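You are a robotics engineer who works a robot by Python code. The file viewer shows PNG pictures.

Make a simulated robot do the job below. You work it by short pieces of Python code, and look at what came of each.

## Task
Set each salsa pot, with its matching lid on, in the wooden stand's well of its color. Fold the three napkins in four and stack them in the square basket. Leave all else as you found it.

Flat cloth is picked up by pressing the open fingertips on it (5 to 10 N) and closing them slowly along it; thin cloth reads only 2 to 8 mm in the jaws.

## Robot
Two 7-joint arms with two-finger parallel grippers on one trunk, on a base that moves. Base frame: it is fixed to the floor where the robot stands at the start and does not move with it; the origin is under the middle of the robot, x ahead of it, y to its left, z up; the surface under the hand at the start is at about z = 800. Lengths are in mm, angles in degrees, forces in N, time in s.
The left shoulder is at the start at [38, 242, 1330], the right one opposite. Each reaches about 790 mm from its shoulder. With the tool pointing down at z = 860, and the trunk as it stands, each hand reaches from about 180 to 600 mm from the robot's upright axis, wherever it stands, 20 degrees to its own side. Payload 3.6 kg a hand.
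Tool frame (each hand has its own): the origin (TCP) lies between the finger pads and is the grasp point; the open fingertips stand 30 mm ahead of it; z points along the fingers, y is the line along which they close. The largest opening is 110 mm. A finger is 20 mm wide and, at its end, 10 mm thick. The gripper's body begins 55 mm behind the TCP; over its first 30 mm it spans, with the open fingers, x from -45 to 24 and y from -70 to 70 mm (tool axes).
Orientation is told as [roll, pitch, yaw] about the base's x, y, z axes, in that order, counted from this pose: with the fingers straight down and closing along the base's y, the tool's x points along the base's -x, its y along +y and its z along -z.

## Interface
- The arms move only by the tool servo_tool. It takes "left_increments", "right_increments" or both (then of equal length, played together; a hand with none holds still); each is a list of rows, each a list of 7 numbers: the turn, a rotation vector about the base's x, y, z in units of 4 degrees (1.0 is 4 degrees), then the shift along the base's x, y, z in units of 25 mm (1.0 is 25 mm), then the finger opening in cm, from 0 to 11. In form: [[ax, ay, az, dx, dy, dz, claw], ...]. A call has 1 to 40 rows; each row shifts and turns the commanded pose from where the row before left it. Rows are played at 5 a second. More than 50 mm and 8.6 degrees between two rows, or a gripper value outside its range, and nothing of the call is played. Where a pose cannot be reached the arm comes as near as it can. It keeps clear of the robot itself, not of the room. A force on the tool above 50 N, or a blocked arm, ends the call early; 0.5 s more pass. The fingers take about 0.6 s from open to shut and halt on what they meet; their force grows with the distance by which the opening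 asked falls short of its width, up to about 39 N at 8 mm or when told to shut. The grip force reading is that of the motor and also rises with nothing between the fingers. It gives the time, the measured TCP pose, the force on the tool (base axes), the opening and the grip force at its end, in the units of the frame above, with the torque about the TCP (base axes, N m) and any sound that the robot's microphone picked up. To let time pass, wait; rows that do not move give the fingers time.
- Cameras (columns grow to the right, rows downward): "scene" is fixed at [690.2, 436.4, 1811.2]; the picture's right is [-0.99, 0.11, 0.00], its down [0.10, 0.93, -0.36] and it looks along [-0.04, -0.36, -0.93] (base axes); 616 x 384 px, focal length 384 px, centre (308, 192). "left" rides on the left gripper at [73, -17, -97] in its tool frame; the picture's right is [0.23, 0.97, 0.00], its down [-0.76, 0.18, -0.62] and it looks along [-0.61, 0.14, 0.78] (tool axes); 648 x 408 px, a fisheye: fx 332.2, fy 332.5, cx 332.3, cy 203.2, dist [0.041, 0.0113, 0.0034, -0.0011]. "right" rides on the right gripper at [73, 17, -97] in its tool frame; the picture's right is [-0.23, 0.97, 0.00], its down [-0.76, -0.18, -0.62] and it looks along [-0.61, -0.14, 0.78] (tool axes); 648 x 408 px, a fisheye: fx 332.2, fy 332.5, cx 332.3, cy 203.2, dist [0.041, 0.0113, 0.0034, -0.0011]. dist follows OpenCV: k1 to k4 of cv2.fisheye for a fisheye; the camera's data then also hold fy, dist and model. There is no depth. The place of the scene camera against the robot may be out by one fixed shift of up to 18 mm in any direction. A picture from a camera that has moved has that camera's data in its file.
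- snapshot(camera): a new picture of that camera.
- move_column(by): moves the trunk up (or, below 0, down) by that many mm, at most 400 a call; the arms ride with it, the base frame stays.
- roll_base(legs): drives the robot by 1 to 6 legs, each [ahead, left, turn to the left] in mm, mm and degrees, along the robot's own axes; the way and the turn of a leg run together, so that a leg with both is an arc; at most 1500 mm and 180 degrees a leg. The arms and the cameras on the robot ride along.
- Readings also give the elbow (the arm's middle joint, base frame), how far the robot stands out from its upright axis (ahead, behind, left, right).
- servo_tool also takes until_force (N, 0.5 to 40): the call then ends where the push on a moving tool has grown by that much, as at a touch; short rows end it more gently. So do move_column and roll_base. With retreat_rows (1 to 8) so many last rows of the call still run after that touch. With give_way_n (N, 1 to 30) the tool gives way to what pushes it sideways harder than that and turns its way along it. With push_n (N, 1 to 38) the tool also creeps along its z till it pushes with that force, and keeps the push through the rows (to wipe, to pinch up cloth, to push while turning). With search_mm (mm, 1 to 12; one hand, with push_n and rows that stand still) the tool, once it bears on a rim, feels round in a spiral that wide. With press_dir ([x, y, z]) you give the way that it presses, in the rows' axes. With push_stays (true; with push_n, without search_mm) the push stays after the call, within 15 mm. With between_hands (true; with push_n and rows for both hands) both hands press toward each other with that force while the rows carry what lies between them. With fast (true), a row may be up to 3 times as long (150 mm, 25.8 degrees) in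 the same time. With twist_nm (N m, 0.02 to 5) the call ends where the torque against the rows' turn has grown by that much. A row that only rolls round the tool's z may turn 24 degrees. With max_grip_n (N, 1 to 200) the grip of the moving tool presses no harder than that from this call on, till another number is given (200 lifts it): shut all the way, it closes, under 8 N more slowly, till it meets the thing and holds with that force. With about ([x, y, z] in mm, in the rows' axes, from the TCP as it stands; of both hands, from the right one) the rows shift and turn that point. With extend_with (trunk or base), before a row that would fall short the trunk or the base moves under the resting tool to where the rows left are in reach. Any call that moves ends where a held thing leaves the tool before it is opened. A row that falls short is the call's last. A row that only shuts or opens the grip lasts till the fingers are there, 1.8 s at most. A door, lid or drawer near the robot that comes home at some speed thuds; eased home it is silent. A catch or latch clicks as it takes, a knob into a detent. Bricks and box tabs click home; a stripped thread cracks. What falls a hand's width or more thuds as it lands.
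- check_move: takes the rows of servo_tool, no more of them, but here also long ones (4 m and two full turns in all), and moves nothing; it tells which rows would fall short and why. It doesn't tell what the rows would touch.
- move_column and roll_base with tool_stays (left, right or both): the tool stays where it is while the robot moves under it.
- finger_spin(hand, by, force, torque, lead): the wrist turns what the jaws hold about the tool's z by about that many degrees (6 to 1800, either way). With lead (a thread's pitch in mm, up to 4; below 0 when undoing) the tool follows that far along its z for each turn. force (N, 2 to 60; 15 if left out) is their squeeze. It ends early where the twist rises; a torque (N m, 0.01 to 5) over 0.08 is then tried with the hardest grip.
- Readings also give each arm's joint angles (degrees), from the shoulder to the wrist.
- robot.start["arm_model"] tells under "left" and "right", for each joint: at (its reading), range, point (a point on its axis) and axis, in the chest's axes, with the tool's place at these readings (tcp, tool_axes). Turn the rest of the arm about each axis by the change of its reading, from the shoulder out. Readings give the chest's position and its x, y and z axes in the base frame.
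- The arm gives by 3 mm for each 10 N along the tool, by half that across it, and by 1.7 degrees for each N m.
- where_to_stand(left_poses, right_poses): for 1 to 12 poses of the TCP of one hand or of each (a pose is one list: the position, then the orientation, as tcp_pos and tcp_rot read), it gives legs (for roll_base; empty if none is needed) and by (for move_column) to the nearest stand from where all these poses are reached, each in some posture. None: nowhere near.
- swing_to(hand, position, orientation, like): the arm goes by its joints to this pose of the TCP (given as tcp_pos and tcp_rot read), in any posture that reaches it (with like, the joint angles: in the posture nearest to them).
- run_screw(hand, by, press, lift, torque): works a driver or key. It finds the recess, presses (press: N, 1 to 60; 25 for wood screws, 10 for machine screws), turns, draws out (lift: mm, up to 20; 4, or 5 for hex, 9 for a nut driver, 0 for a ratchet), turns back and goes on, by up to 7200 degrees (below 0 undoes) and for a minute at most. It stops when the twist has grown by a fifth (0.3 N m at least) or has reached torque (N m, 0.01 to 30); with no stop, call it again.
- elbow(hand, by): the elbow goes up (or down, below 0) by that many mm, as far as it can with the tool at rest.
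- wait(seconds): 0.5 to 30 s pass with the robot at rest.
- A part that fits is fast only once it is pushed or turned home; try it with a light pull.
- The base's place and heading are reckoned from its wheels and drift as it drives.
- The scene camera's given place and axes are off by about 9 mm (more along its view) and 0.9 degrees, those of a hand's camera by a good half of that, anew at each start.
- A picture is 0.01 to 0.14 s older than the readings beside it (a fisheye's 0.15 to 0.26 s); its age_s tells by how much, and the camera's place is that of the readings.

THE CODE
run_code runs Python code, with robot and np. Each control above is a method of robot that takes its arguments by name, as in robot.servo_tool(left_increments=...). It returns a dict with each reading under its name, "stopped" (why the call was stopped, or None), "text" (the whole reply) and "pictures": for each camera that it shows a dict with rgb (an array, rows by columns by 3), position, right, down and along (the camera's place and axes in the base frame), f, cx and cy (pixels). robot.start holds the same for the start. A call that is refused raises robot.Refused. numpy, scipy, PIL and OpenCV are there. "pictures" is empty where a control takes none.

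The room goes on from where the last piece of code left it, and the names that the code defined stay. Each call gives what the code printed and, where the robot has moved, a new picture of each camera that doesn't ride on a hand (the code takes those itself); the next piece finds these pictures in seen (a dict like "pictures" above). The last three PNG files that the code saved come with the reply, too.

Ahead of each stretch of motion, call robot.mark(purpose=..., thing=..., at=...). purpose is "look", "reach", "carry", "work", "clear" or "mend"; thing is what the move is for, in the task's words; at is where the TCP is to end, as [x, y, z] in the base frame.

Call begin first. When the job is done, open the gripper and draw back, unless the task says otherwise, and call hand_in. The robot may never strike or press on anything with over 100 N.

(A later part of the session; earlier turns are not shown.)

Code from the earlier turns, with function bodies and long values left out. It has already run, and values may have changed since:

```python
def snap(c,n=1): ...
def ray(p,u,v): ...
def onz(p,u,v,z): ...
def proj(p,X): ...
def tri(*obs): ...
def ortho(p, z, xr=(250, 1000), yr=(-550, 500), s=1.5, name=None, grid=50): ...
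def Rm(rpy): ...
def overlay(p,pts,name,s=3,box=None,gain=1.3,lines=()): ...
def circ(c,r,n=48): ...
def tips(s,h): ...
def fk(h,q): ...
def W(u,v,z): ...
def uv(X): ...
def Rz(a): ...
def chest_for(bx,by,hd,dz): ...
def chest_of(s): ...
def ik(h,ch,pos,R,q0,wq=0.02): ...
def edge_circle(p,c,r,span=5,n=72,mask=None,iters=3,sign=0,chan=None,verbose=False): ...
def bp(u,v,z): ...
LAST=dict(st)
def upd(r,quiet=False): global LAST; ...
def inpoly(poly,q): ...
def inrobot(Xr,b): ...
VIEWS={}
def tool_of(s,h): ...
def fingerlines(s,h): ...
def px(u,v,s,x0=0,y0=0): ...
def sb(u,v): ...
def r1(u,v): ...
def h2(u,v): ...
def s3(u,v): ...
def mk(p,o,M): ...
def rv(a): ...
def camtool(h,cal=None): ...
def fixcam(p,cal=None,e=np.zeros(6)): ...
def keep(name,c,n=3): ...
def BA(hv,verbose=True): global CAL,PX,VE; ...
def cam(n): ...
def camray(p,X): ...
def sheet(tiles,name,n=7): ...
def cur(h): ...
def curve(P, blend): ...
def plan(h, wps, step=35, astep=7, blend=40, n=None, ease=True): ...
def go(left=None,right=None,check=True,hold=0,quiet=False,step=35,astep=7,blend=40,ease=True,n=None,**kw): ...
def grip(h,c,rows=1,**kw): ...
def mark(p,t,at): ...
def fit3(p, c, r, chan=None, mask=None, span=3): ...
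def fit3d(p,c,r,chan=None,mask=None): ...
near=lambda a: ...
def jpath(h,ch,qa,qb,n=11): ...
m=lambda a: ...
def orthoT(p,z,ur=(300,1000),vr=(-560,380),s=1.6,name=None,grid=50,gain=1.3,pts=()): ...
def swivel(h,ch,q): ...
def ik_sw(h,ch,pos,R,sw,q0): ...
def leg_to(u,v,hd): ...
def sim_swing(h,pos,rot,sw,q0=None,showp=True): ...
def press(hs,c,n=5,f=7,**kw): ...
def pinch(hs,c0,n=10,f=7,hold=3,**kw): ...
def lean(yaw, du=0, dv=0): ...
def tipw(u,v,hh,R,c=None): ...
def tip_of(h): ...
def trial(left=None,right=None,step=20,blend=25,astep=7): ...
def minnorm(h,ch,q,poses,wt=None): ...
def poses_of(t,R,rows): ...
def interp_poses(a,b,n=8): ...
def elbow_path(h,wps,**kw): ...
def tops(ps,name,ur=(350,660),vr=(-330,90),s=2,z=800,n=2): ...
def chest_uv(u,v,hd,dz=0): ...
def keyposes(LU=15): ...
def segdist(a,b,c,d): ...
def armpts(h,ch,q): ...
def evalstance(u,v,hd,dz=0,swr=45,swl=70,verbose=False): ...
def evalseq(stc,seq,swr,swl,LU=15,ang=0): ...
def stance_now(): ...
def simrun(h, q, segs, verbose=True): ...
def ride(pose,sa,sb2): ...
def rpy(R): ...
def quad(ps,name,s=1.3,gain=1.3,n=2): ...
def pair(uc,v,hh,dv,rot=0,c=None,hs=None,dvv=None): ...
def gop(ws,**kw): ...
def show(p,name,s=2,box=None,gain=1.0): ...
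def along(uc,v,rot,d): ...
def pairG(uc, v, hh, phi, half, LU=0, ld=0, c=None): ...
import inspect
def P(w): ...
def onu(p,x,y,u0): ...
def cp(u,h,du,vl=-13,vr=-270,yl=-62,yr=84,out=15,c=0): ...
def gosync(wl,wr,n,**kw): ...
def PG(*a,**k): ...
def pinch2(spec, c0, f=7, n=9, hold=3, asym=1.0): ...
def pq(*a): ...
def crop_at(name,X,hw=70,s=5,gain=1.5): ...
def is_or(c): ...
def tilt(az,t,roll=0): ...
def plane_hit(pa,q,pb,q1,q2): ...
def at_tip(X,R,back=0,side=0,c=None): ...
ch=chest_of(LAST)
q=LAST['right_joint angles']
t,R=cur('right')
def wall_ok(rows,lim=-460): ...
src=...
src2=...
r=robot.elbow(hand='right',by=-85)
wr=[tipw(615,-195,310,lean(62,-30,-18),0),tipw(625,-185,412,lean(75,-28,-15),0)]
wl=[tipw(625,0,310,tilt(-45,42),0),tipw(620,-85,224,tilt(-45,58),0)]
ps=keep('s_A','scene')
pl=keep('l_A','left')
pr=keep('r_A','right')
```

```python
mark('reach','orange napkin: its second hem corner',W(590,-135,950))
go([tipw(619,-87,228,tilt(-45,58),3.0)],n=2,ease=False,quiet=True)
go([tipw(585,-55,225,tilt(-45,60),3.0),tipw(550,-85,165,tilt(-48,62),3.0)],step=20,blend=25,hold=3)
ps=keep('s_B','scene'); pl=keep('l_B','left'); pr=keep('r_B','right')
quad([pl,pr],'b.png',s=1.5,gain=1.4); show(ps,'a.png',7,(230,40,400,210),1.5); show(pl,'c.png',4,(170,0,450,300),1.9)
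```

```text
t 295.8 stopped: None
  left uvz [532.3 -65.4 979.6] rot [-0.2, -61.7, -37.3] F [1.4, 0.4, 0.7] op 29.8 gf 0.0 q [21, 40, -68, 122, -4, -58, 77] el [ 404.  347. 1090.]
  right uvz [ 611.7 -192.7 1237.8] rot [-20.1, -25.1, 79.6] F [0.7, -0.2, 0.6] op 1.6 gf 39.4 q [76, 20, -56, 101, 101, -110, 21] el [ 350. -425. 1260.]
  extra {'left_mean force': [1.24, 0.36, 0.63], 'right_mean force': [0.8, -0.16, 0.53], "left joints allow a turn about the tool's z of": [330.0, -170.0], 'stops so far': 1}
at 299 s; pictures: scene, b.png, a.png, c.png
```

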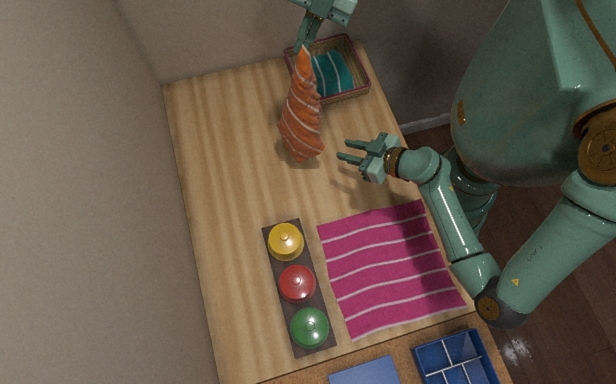

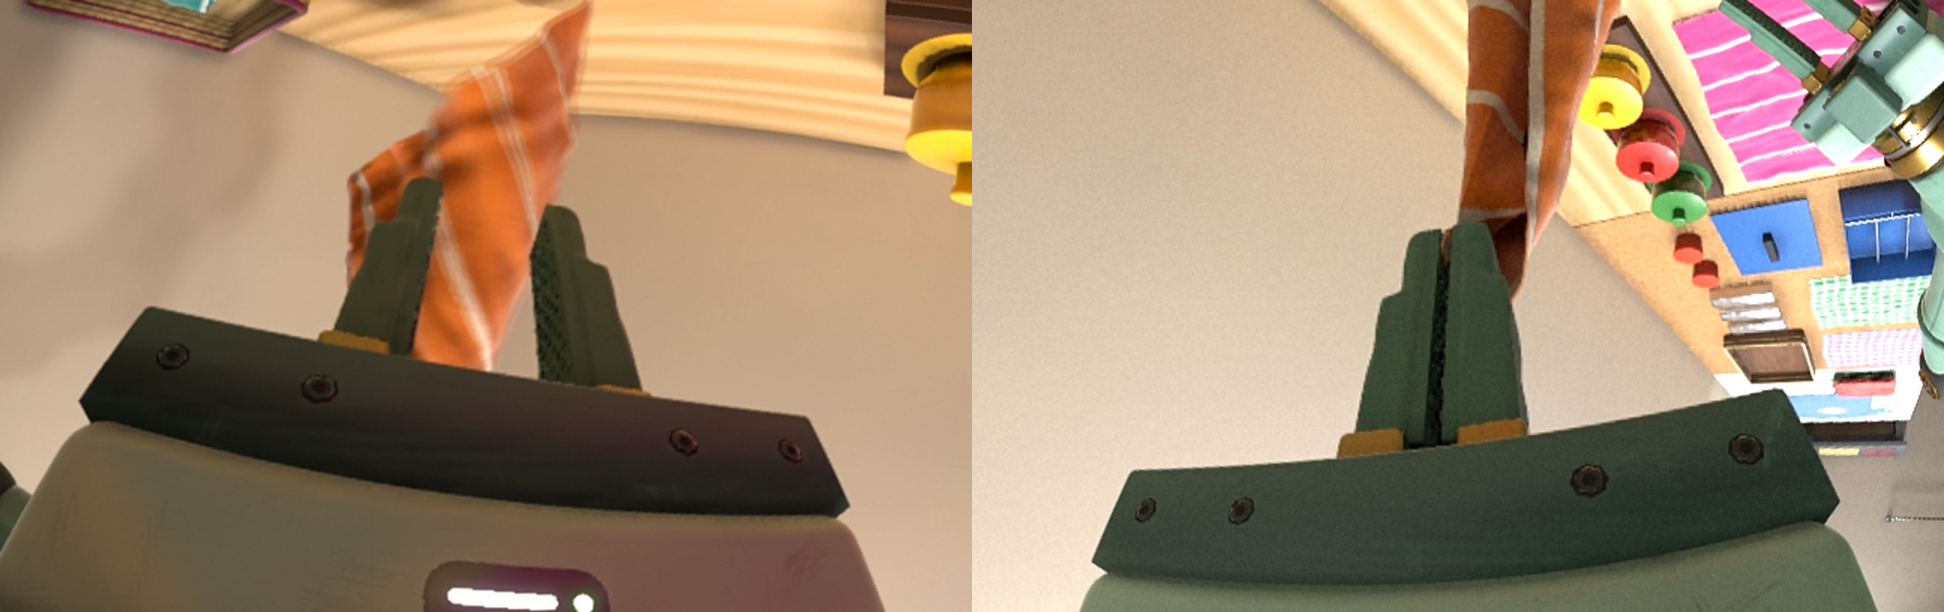

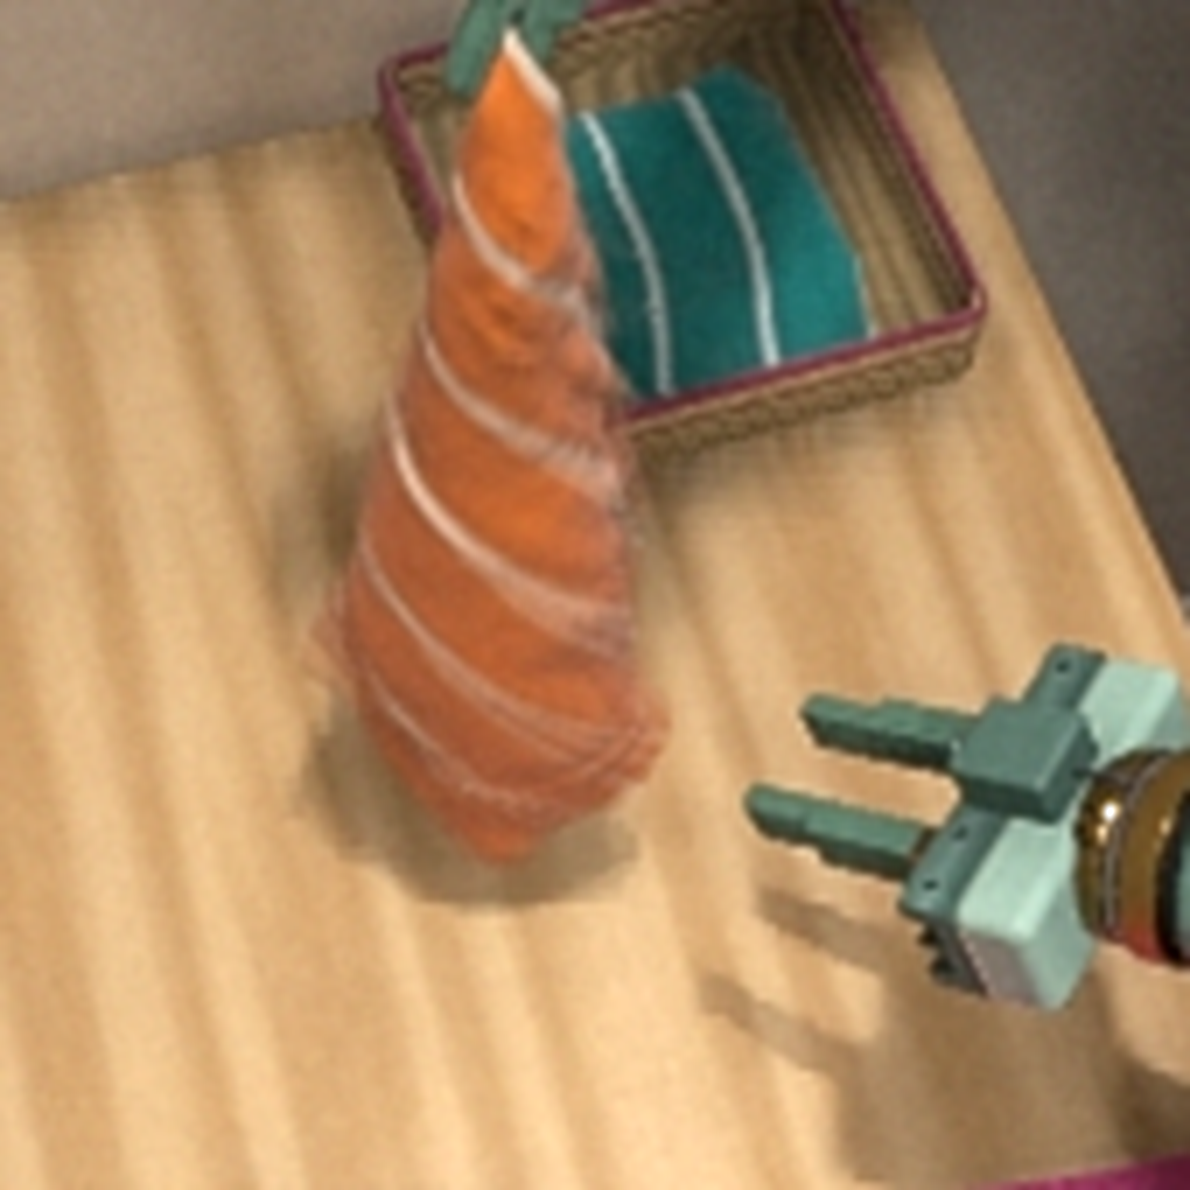

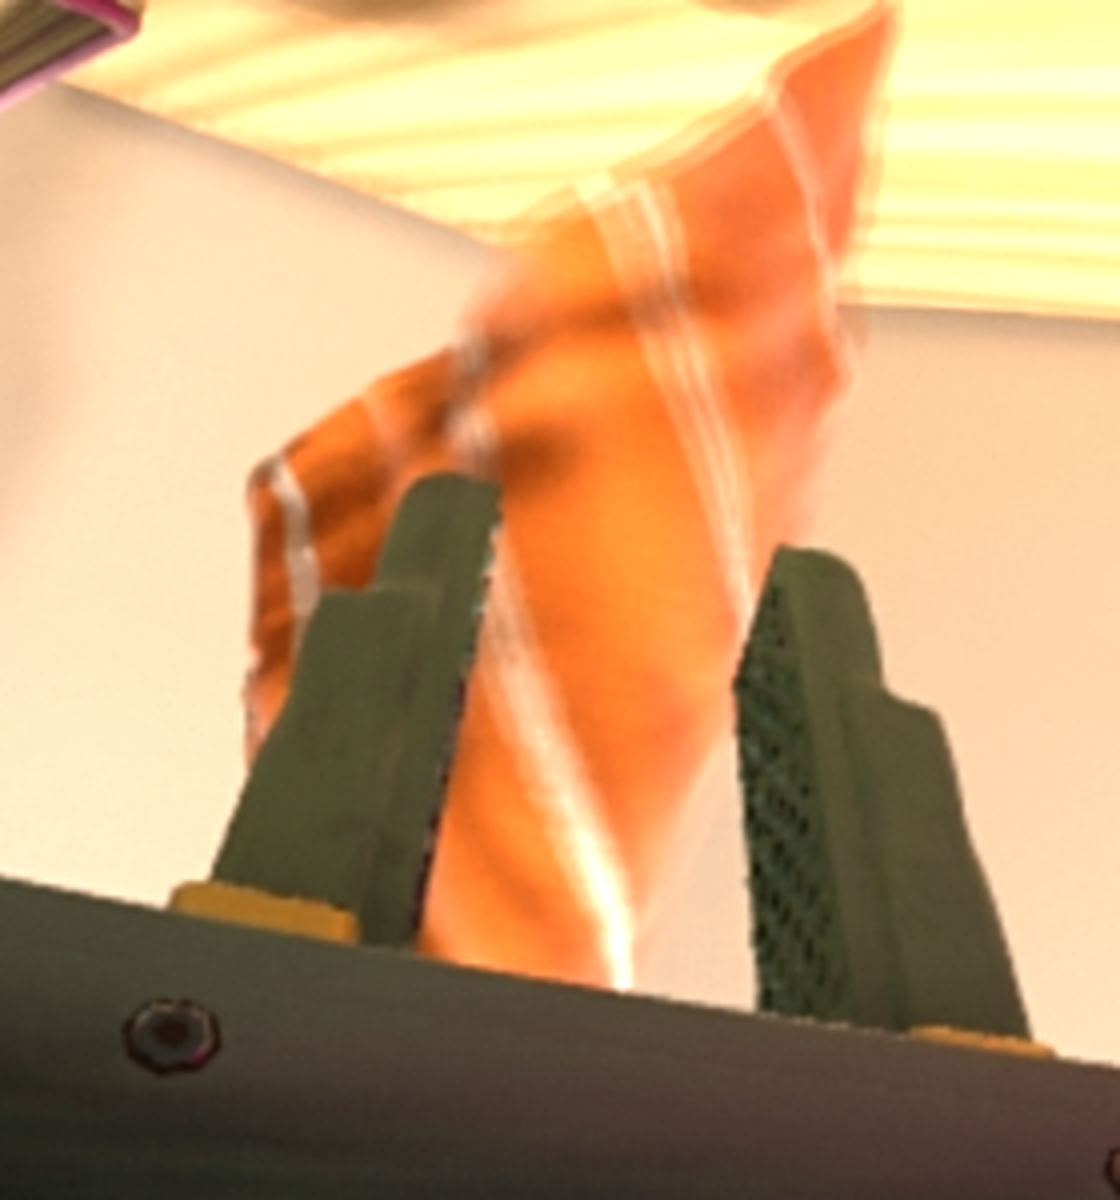

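```python
upd(robot.wait(seconds=4),True)
ps=keep('s_C','scene',1); pl=keep('l_C','left',1); pr=keep('r_C','right',1)
show(pr,'b.png',4,(250,0,480,240),1.7); show(ps,'a.png',7,(230,40,400,210),1.5); show(pl,'c.png',4,(170,0,450,300),1.3)
```

```text
at 303 s; pictures: scene, b.png, a.png, c.png
```

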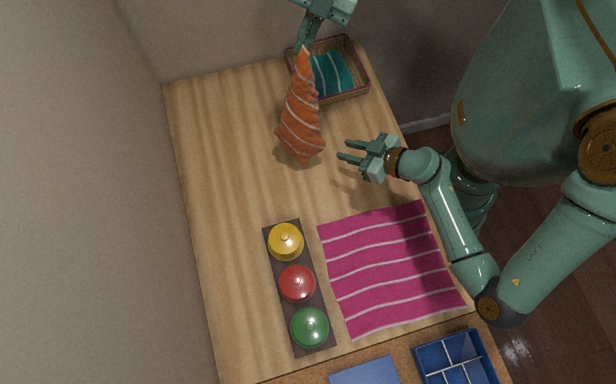

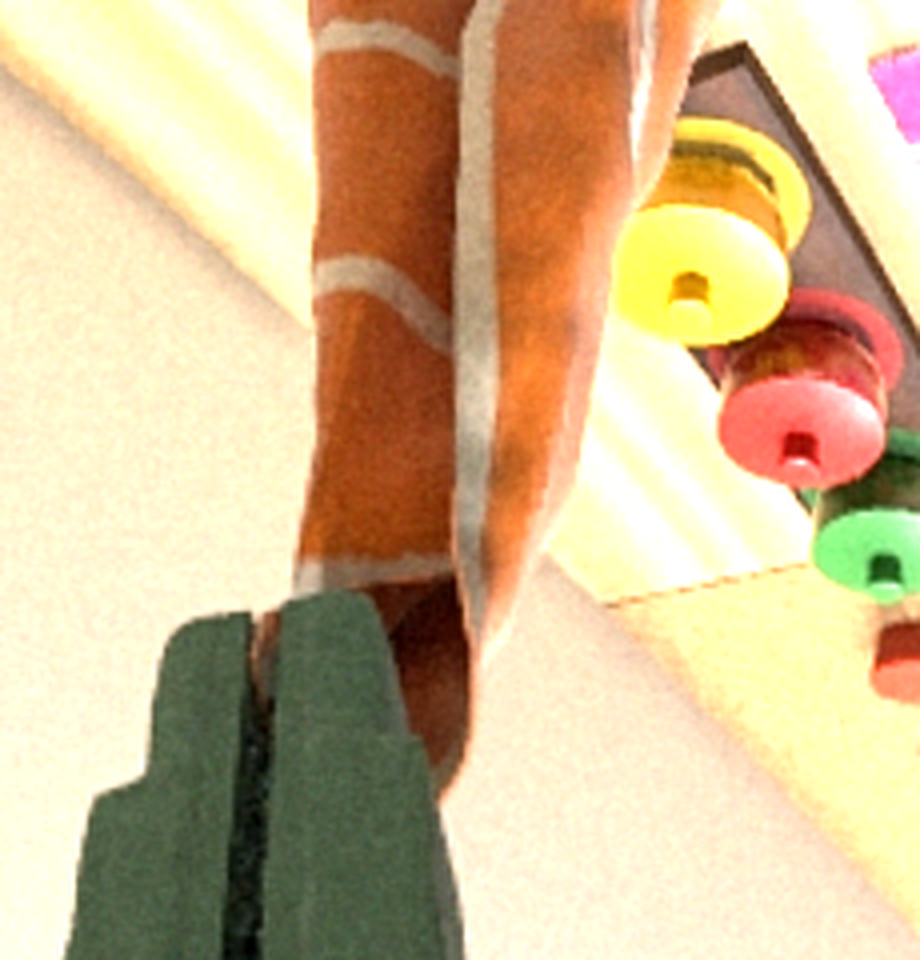

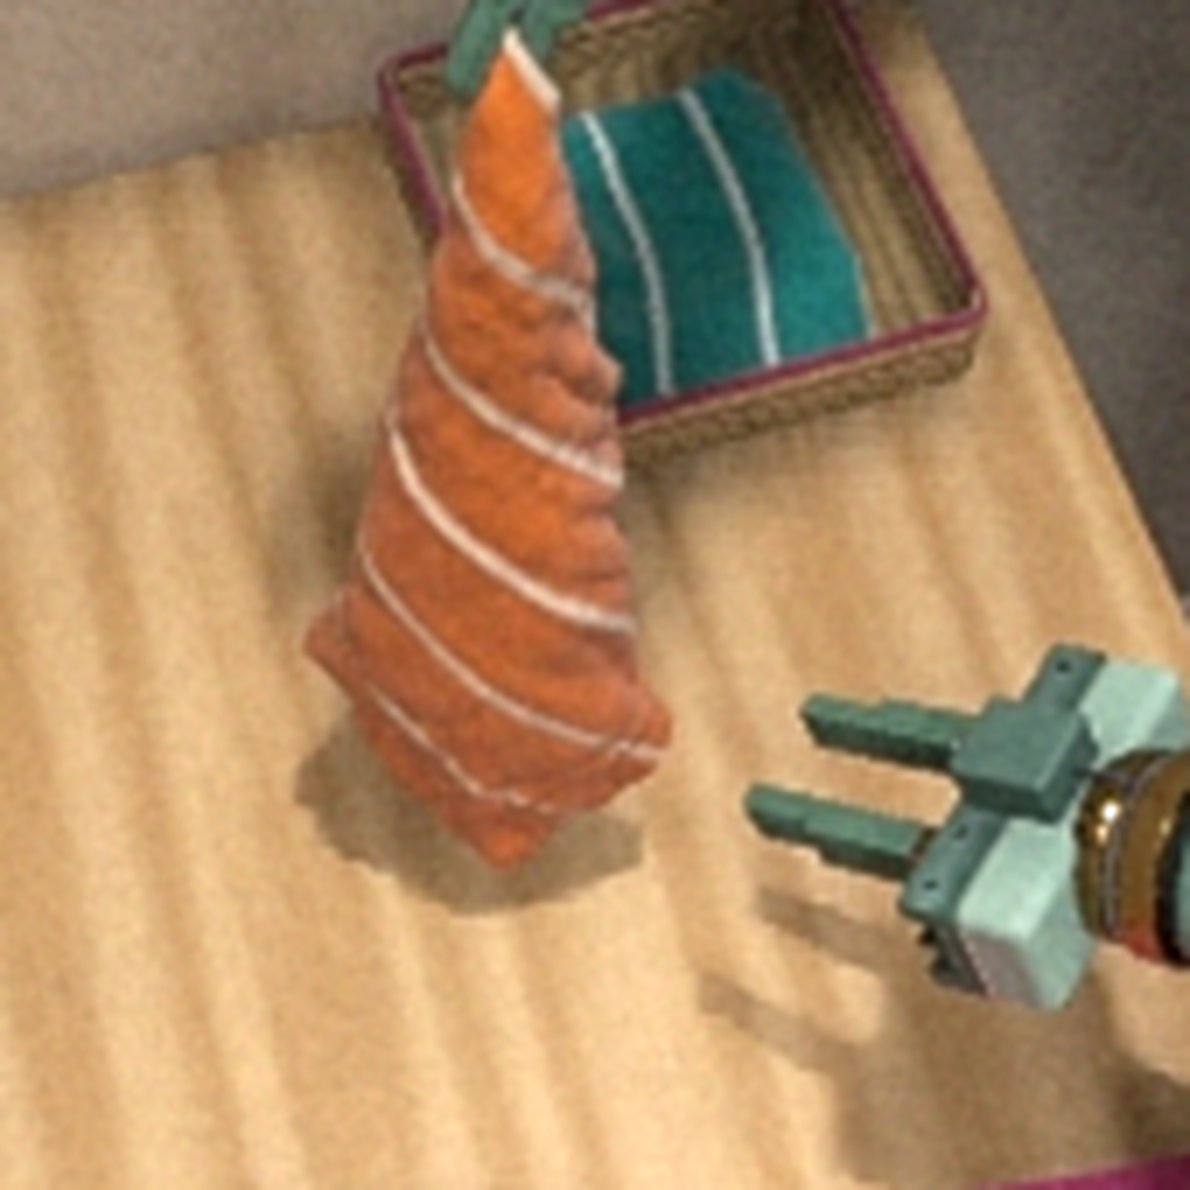

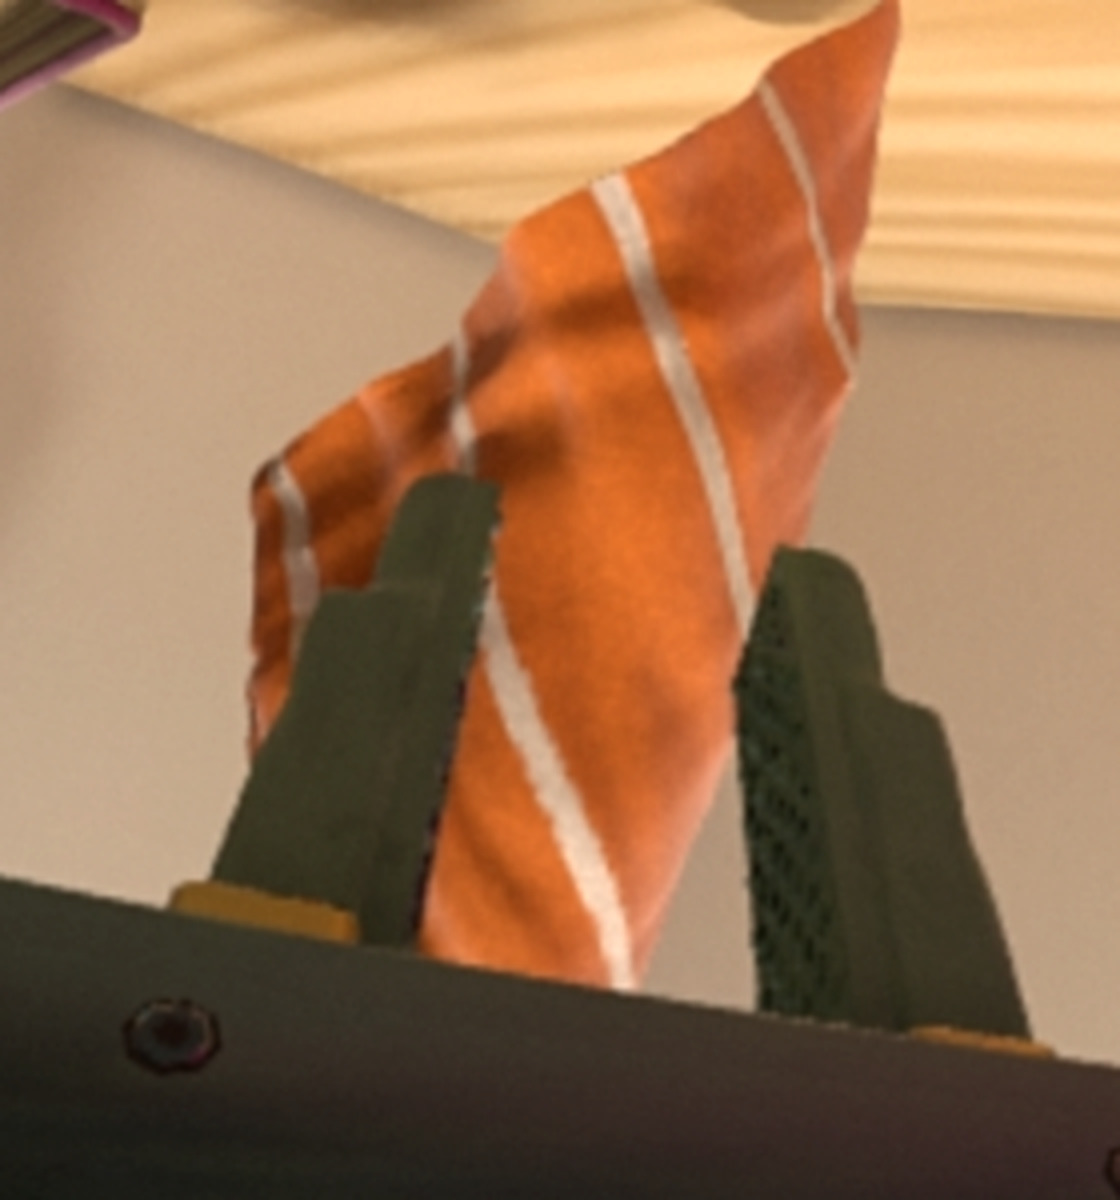

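```python
wr=[tipw(620,-190,415,lean(128,-24,-10),0),tipw(615,-195,418,lean(180,-20,-6),0)]
wl=[tipw(562,-62,162,tilt(-57,62),3.0),tipw(580,-50,160,tilt(-66,62),3.0)]
print(elbow_path('right',wr),elbow_path('left',wl))
mark('work','orange napkin: turn its hem to the left hand',wr[-1][0])
gosync(wl,wr,22)
upd(robot.wait(seconds=3),True)
ps=keep('s_D','scene',1); pl=keep('l_D','left',1); pr=keep('r_D','right',1)
show(pr,'b.png',2,None,1.5); show(ps,'a.png',7,(230,40,400,210),1.5); show(pl,'c.png',4,(150,0,450,300),1.4)
```

```text
(array([ 350., -424., 1261.]), array([  76.,   20.,  -56.,  101.,  102., -111.,   17.]), array([ 371., -396., 1272.]), array([  78.,   14.,  -53.,   95.,  113., -134.,  -72.])) (array([ 414.,  362., 1106.]), array([ 23.,  44., -69., 122.,  -4., -51.,  75.]), array([ 449.,  394., 1164.]), array([ 36.,  54., -77., 116.,   0., -23.,  63.]))
t 308.3 stopped: None
  left uvz [569.1 -25.9 974.5] rot [0.1, -61.9, -55.8] F [0.9, 0.1, 0.4] op 29.8 gf 0.0 q [35, 54, -77, 116, 1, -23, 62] el [ 449.  394. 1163.]
  right uvz [ 603.8 -198.9 1245.6] rot [-9.8, 18.5, 178.3] F [0.7, 0.1, 0.2] op 1.6 gf 39.1 q [78, 14, -53, 95, 114, -134, -72] el [ 370. -397. 1271.]
  extra {"left joints allow a turn about the tool's z of": [310.0, -200.0], "right joints allow a turn about the tool's z of": [260.0, -110.0], 'stops so far': 1}
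at 312 s; pictures: scene, b.png, a.png, c.png
```

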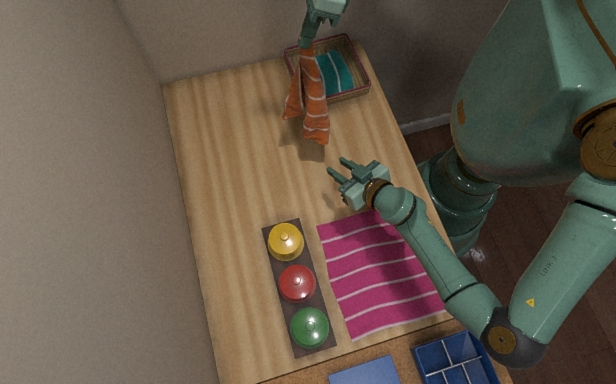

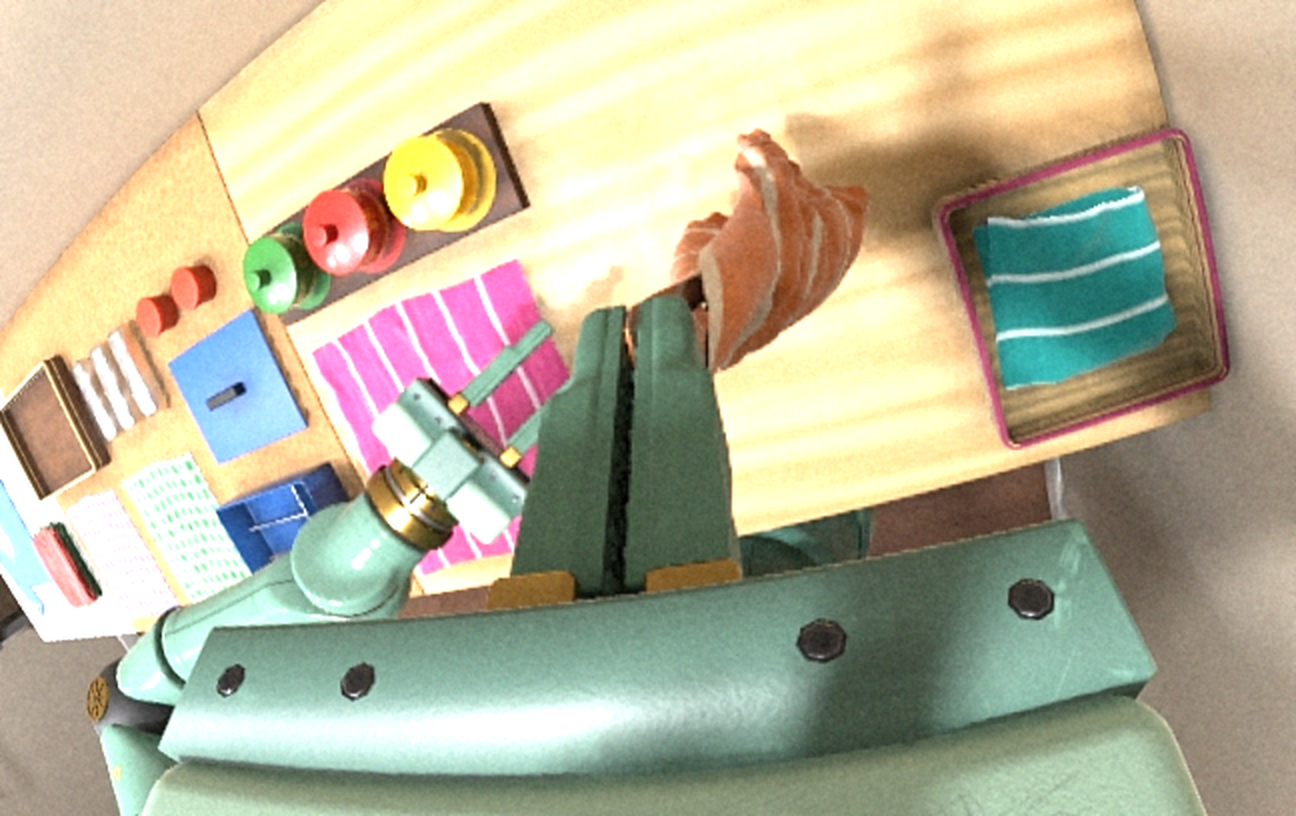

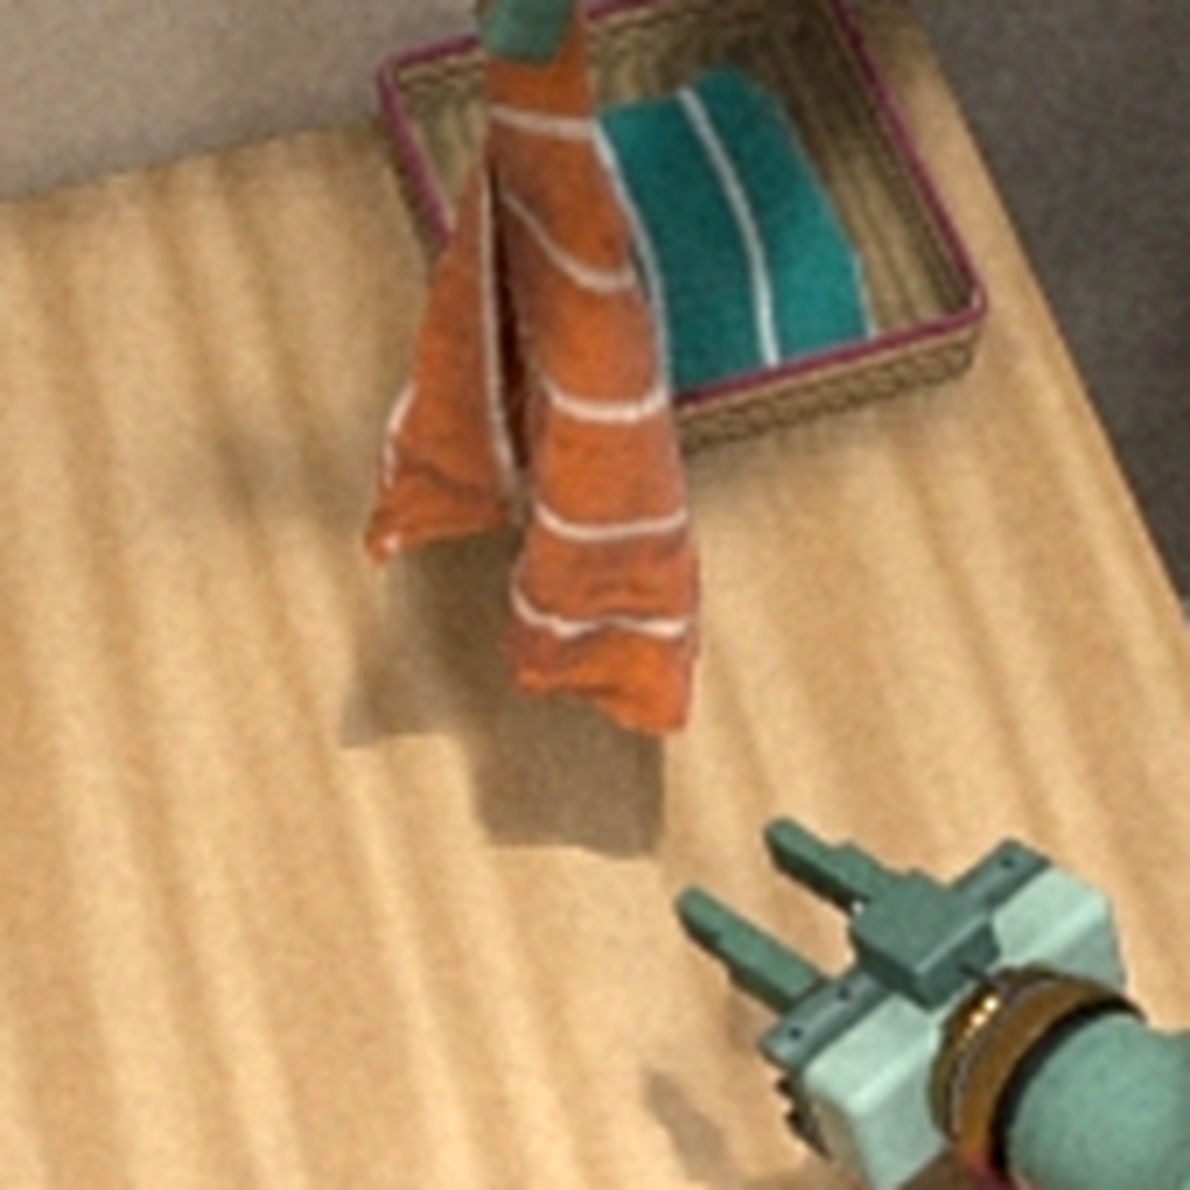

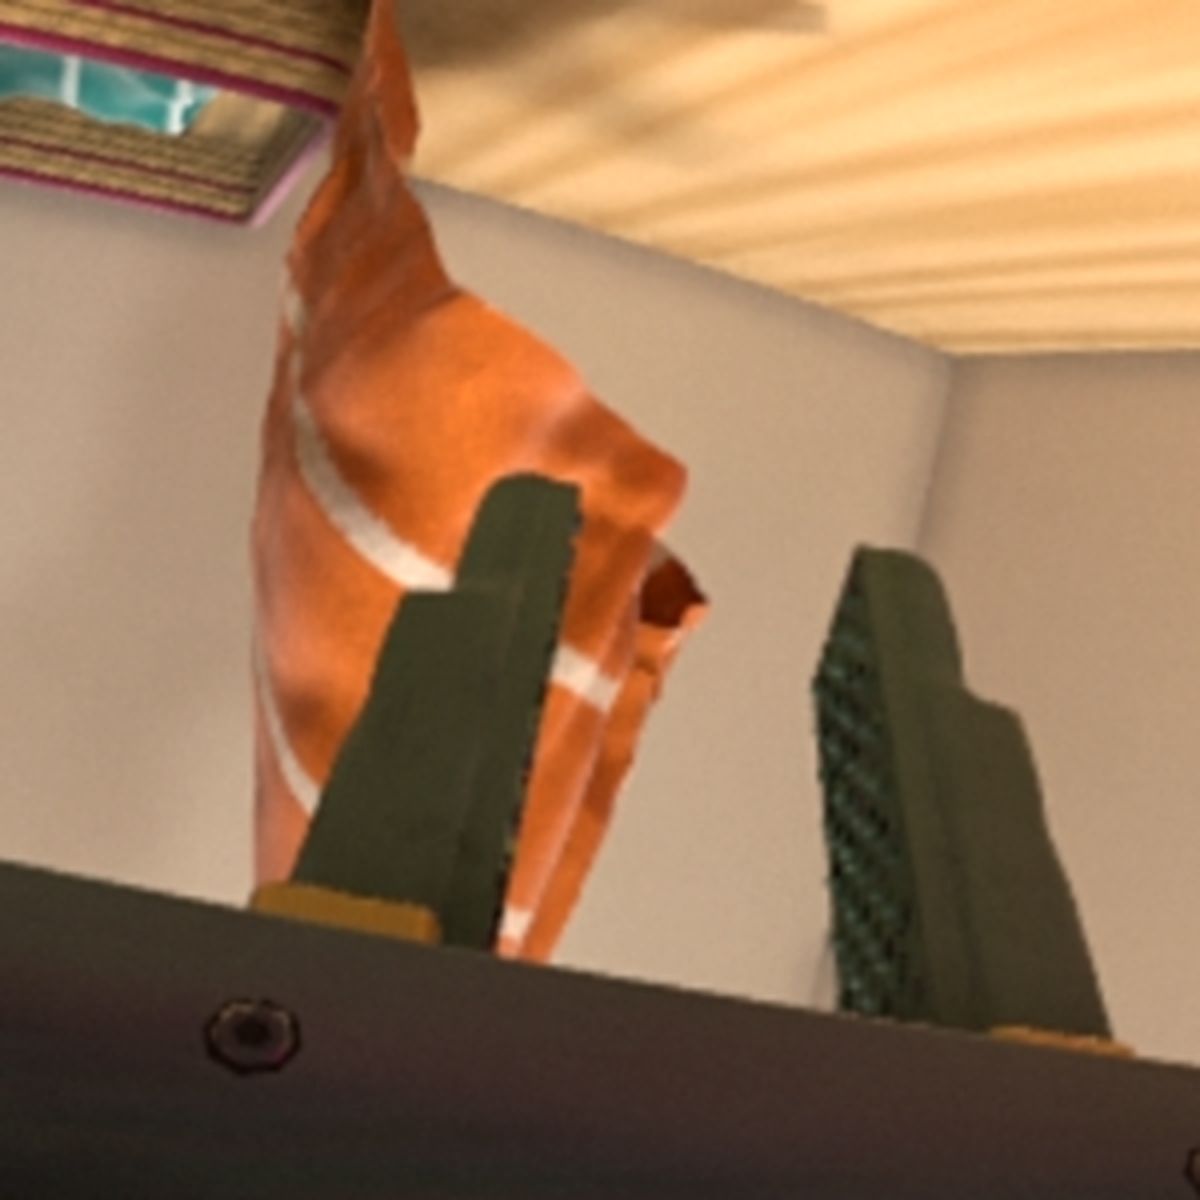

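```python
s_=fixcam(VIEWS['s_D']); l_=fixcam(VIEWS['l_D']); r_=fixcam(VIEWS['r_D'])
print(uv(l_['position']),uv(r_['position']))
S7=lambda q:px(*q,7,230,40); L4=lambda q:px(*q,4,150,0)
for nm,a,b in(('D',(517,686),(685,470)),('hemfold',(385,552),(708,603)),('near flute',(680,733),(455,290)),('stripe5',(514,595),(610,700)),('stripe4',(537,510),(520,925))):
    X,e=tri((s_,*S7(a)),(l_,*L4(b))); print(nm,uv(X),e)
print('B',[uv(onz(s_,*S7((512,497)),z)).round().tolist() for z in(930,945,960)])
show(VIEWS['r_D'],'a.png',8,(310,40,460,200),1.4); show(VIEWS['s_D'],'b.png',12,(270,60,350,160),1.6)
```

```text
[506.6  81.6 959.3] [ 640.9 -246.2 1354.4]
D [ 625.1 -147.1  939.2] [0.3, 0.3]
hemfold [ 661.7 -197.   965.3] [1.9, 1.9]
near flute [ 568.1 -122.7  920.8] [2.2, 2.2]
stripe5 [ 623.4 -156.3  986.3] [0.3, 0.3]
stripe4 [ 614.1 -157.7 1034.3] [1.1, 1.1]
B [[604.0, -231.0, 930.0], [606.0, -221.0, 945.0], [609.0, -212.0, 960.0]]
at 312 s; pictures: a.png, b.png
```

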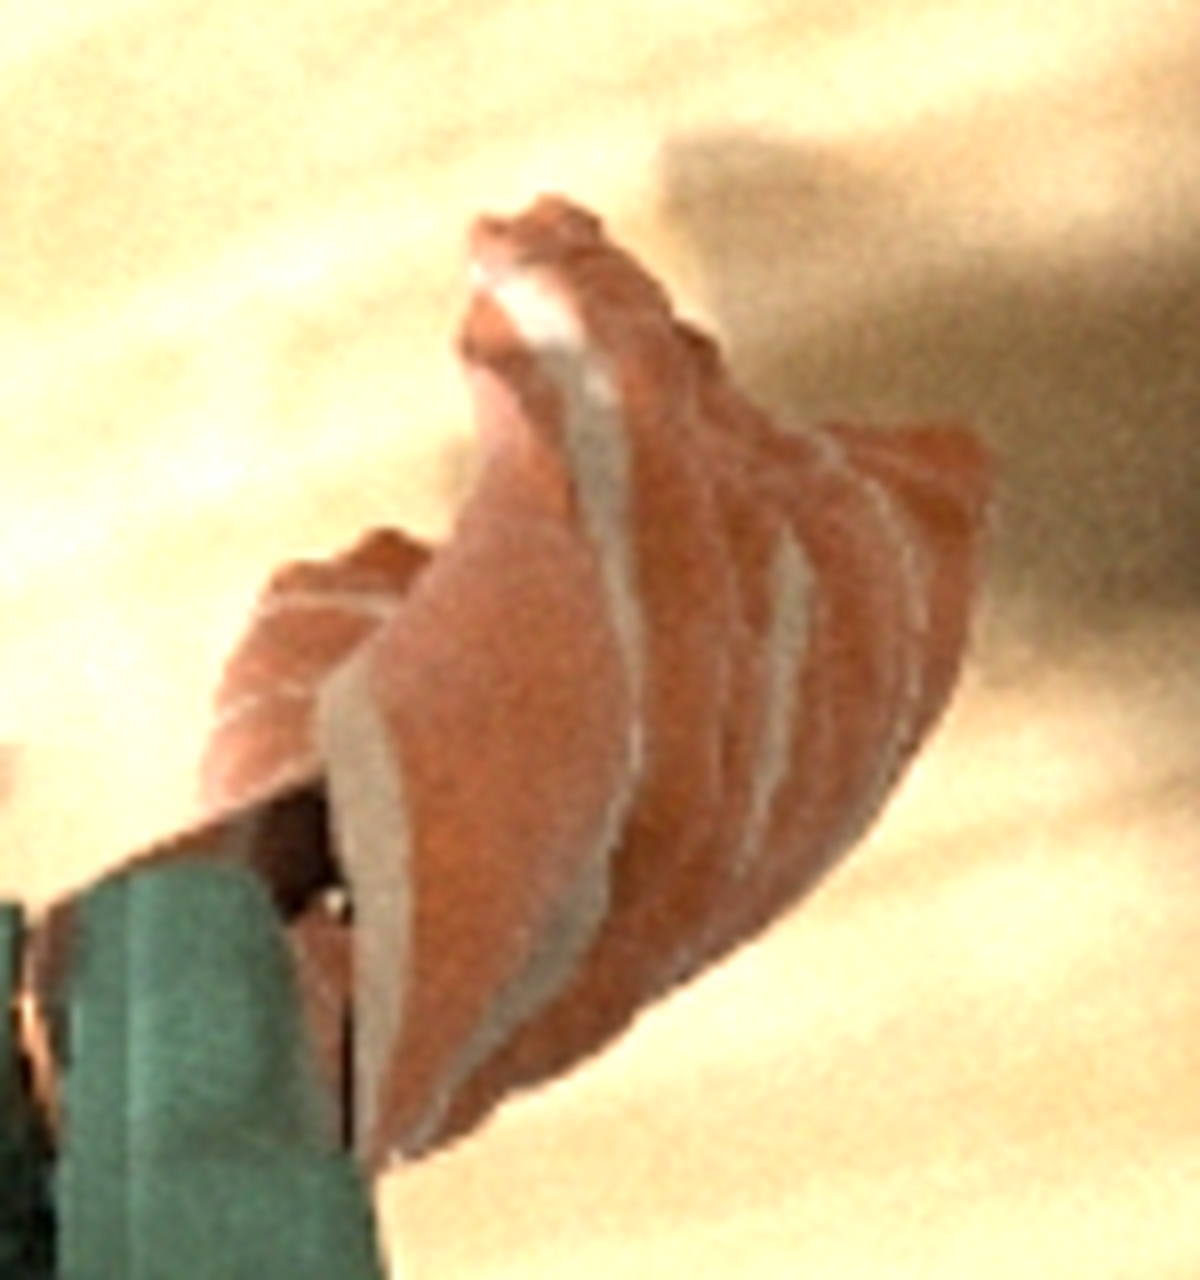

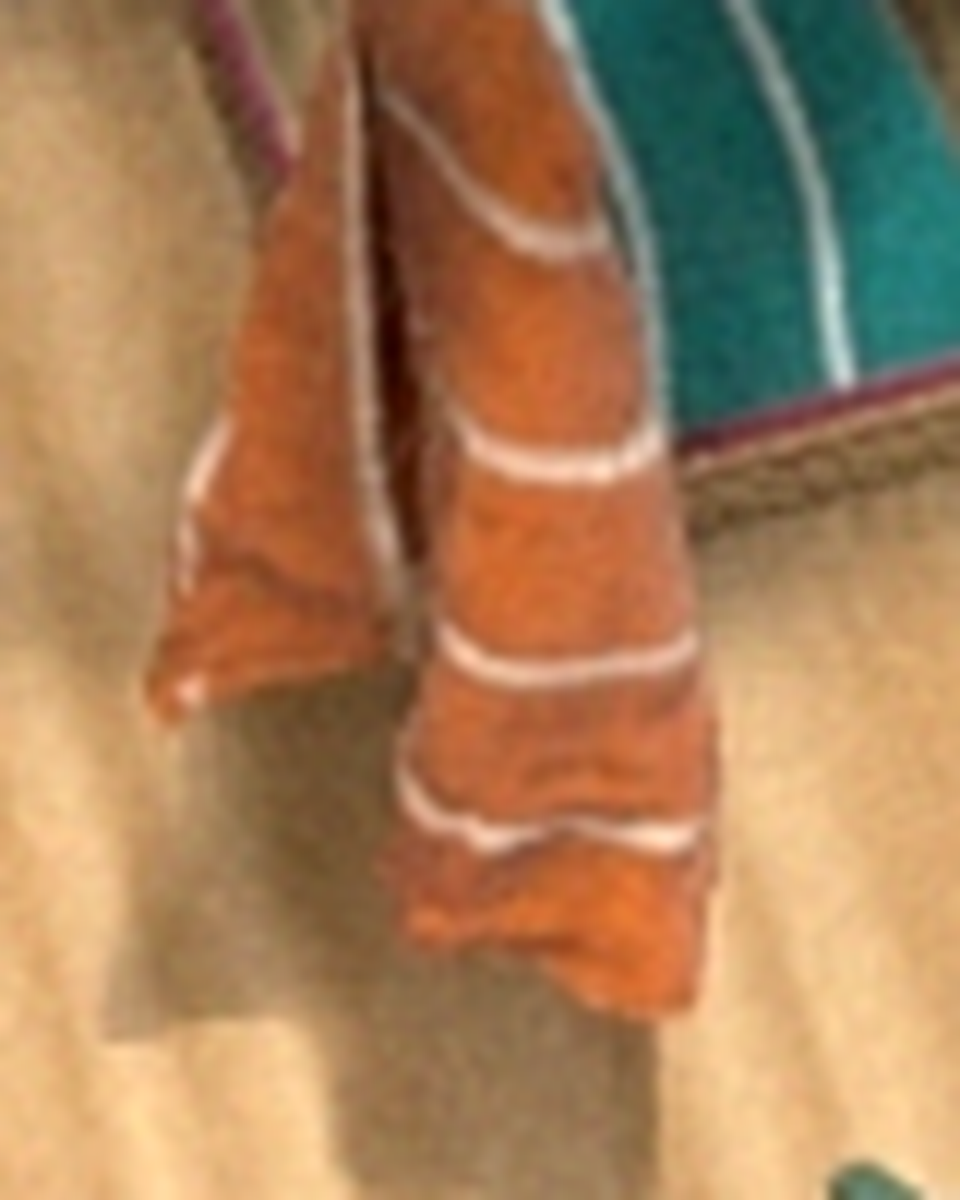

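```python
S=tuple(stance_now())
wr=[tipw(595,-205,420,Rz(46)@lean(180,-20,-6),0),tipw(570,-210,422,lean(270,0,-19),0)]
print(elbow_path('right',wr))
for az,t in((-95,50),(-95,58),(-85,50)):
    R=tilt(az,t); w=[at_tip((538,-192,950),R,85,0,3.4),at_tip((538,-192,950),R,-18,0,3.4)]
    print(az,t,elbow_path('left',w[:1])[2:],elbow_path('left',w)[2:],trial(w[:1],wr))
```

```text
(array([ 365., -398., 1256.]), array([  75.,   14.,  -48.,   95.,  118., -136.,  -90.]), array([ 367., -397., 1259.]), array([  75.,   14.,  -43.,   86.,  149., -158., -146.]))
-95 50 (array([ 568.,  273., 1318.]), array([  94.,   35., -128.,  111.,   43.,   -7.,   38.])) (array([ 563.,  195., 1251.]), array([  80.,   21., -122.,   92.,   41.,   -7.,   39.])) (14, 'every row is in reach')
-95 58 (array([ 554.,  305., 1274.]), array([  83.,   41., -121.,  108.,   24.,    0.,   44.])) (array([ 552.,  221., 1216.]), array([  72.,   25., -114.,   91.,   24.,   -1.,   44.])) (14, 'every row is in reach')
-85 50 (array([ 546.,  310., 1248.]), array([  75.,   42., -107.,  118.,   42.,  -30.,   45.])) (array([ 544.,  225., 1199.]), array([  67.,   25., -105.,   97.,   37.,  -26.,   45.])) (14, 'every row is in reach')
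at 312 s; pictures: scene
```

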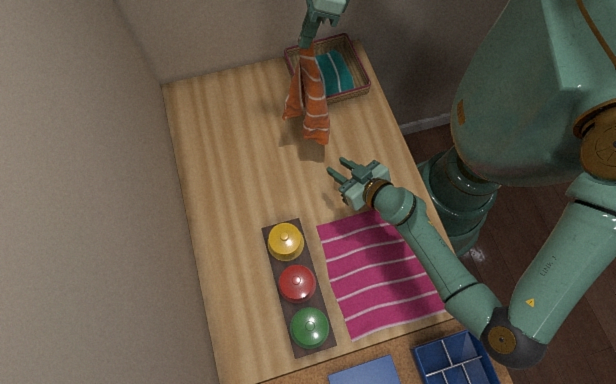

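```python
wr=[tipw(595,-200,420,Rz(46)@lean(180,-20,-6),0),tipw(572,-203,422,lean(274,-2,-19),0)]
R=tilt(-88,48); wl=[tipw(562,-80,180,tilt(-77,55),3.2),at_tip((540,-186,945),R,85,0,3.4)]
mark('reach','orange napkin: its second corner',at_tip((540,-186,945),R,-18,0,3.4)[0])
gosync(wl,wr,20)
upd(robot.wait(seconds=3),True)
ps=keep('s_E','scene',1); pl=keep('l_E','left',1); pr=keep('r_E','right',1)
show(pr,'b.png',2,None,1.3); show(ps,'a.png',8,(260,40,400,190),1.6); show(pl,'c.png',4,(150,0,450,300),1.4)
```

```text
t 316.4 stopped: None
  left uvz [ 538.4 -100.6 1021.9] rot [-0.2, -48.4, -77.6] F [1.2, 0.4, 0.4] op 32.6 gf 0.2 q [84, 40, -116, 116, 44, -23, 43] el [ 556.  298. 1280.]
  right uvz [ 571.2 -212.4 1250.3] rot [-0.5, 19.4, -86.2] F [0.9, 0.1, 0.1] op 1.6 gf 39.2 q [77, 15, -46, 87, 142, -146, -158] el [ 364. -406. 1267.]
  extra {"left joints allow a turn about the tool's z of": [300.0, -160.0], "right joints allow a turn about the tool's z of": [360.0, -20.0], 'stops so far': 1}
at 320 s; pictures: scene, b.png, a.png, c.png
```

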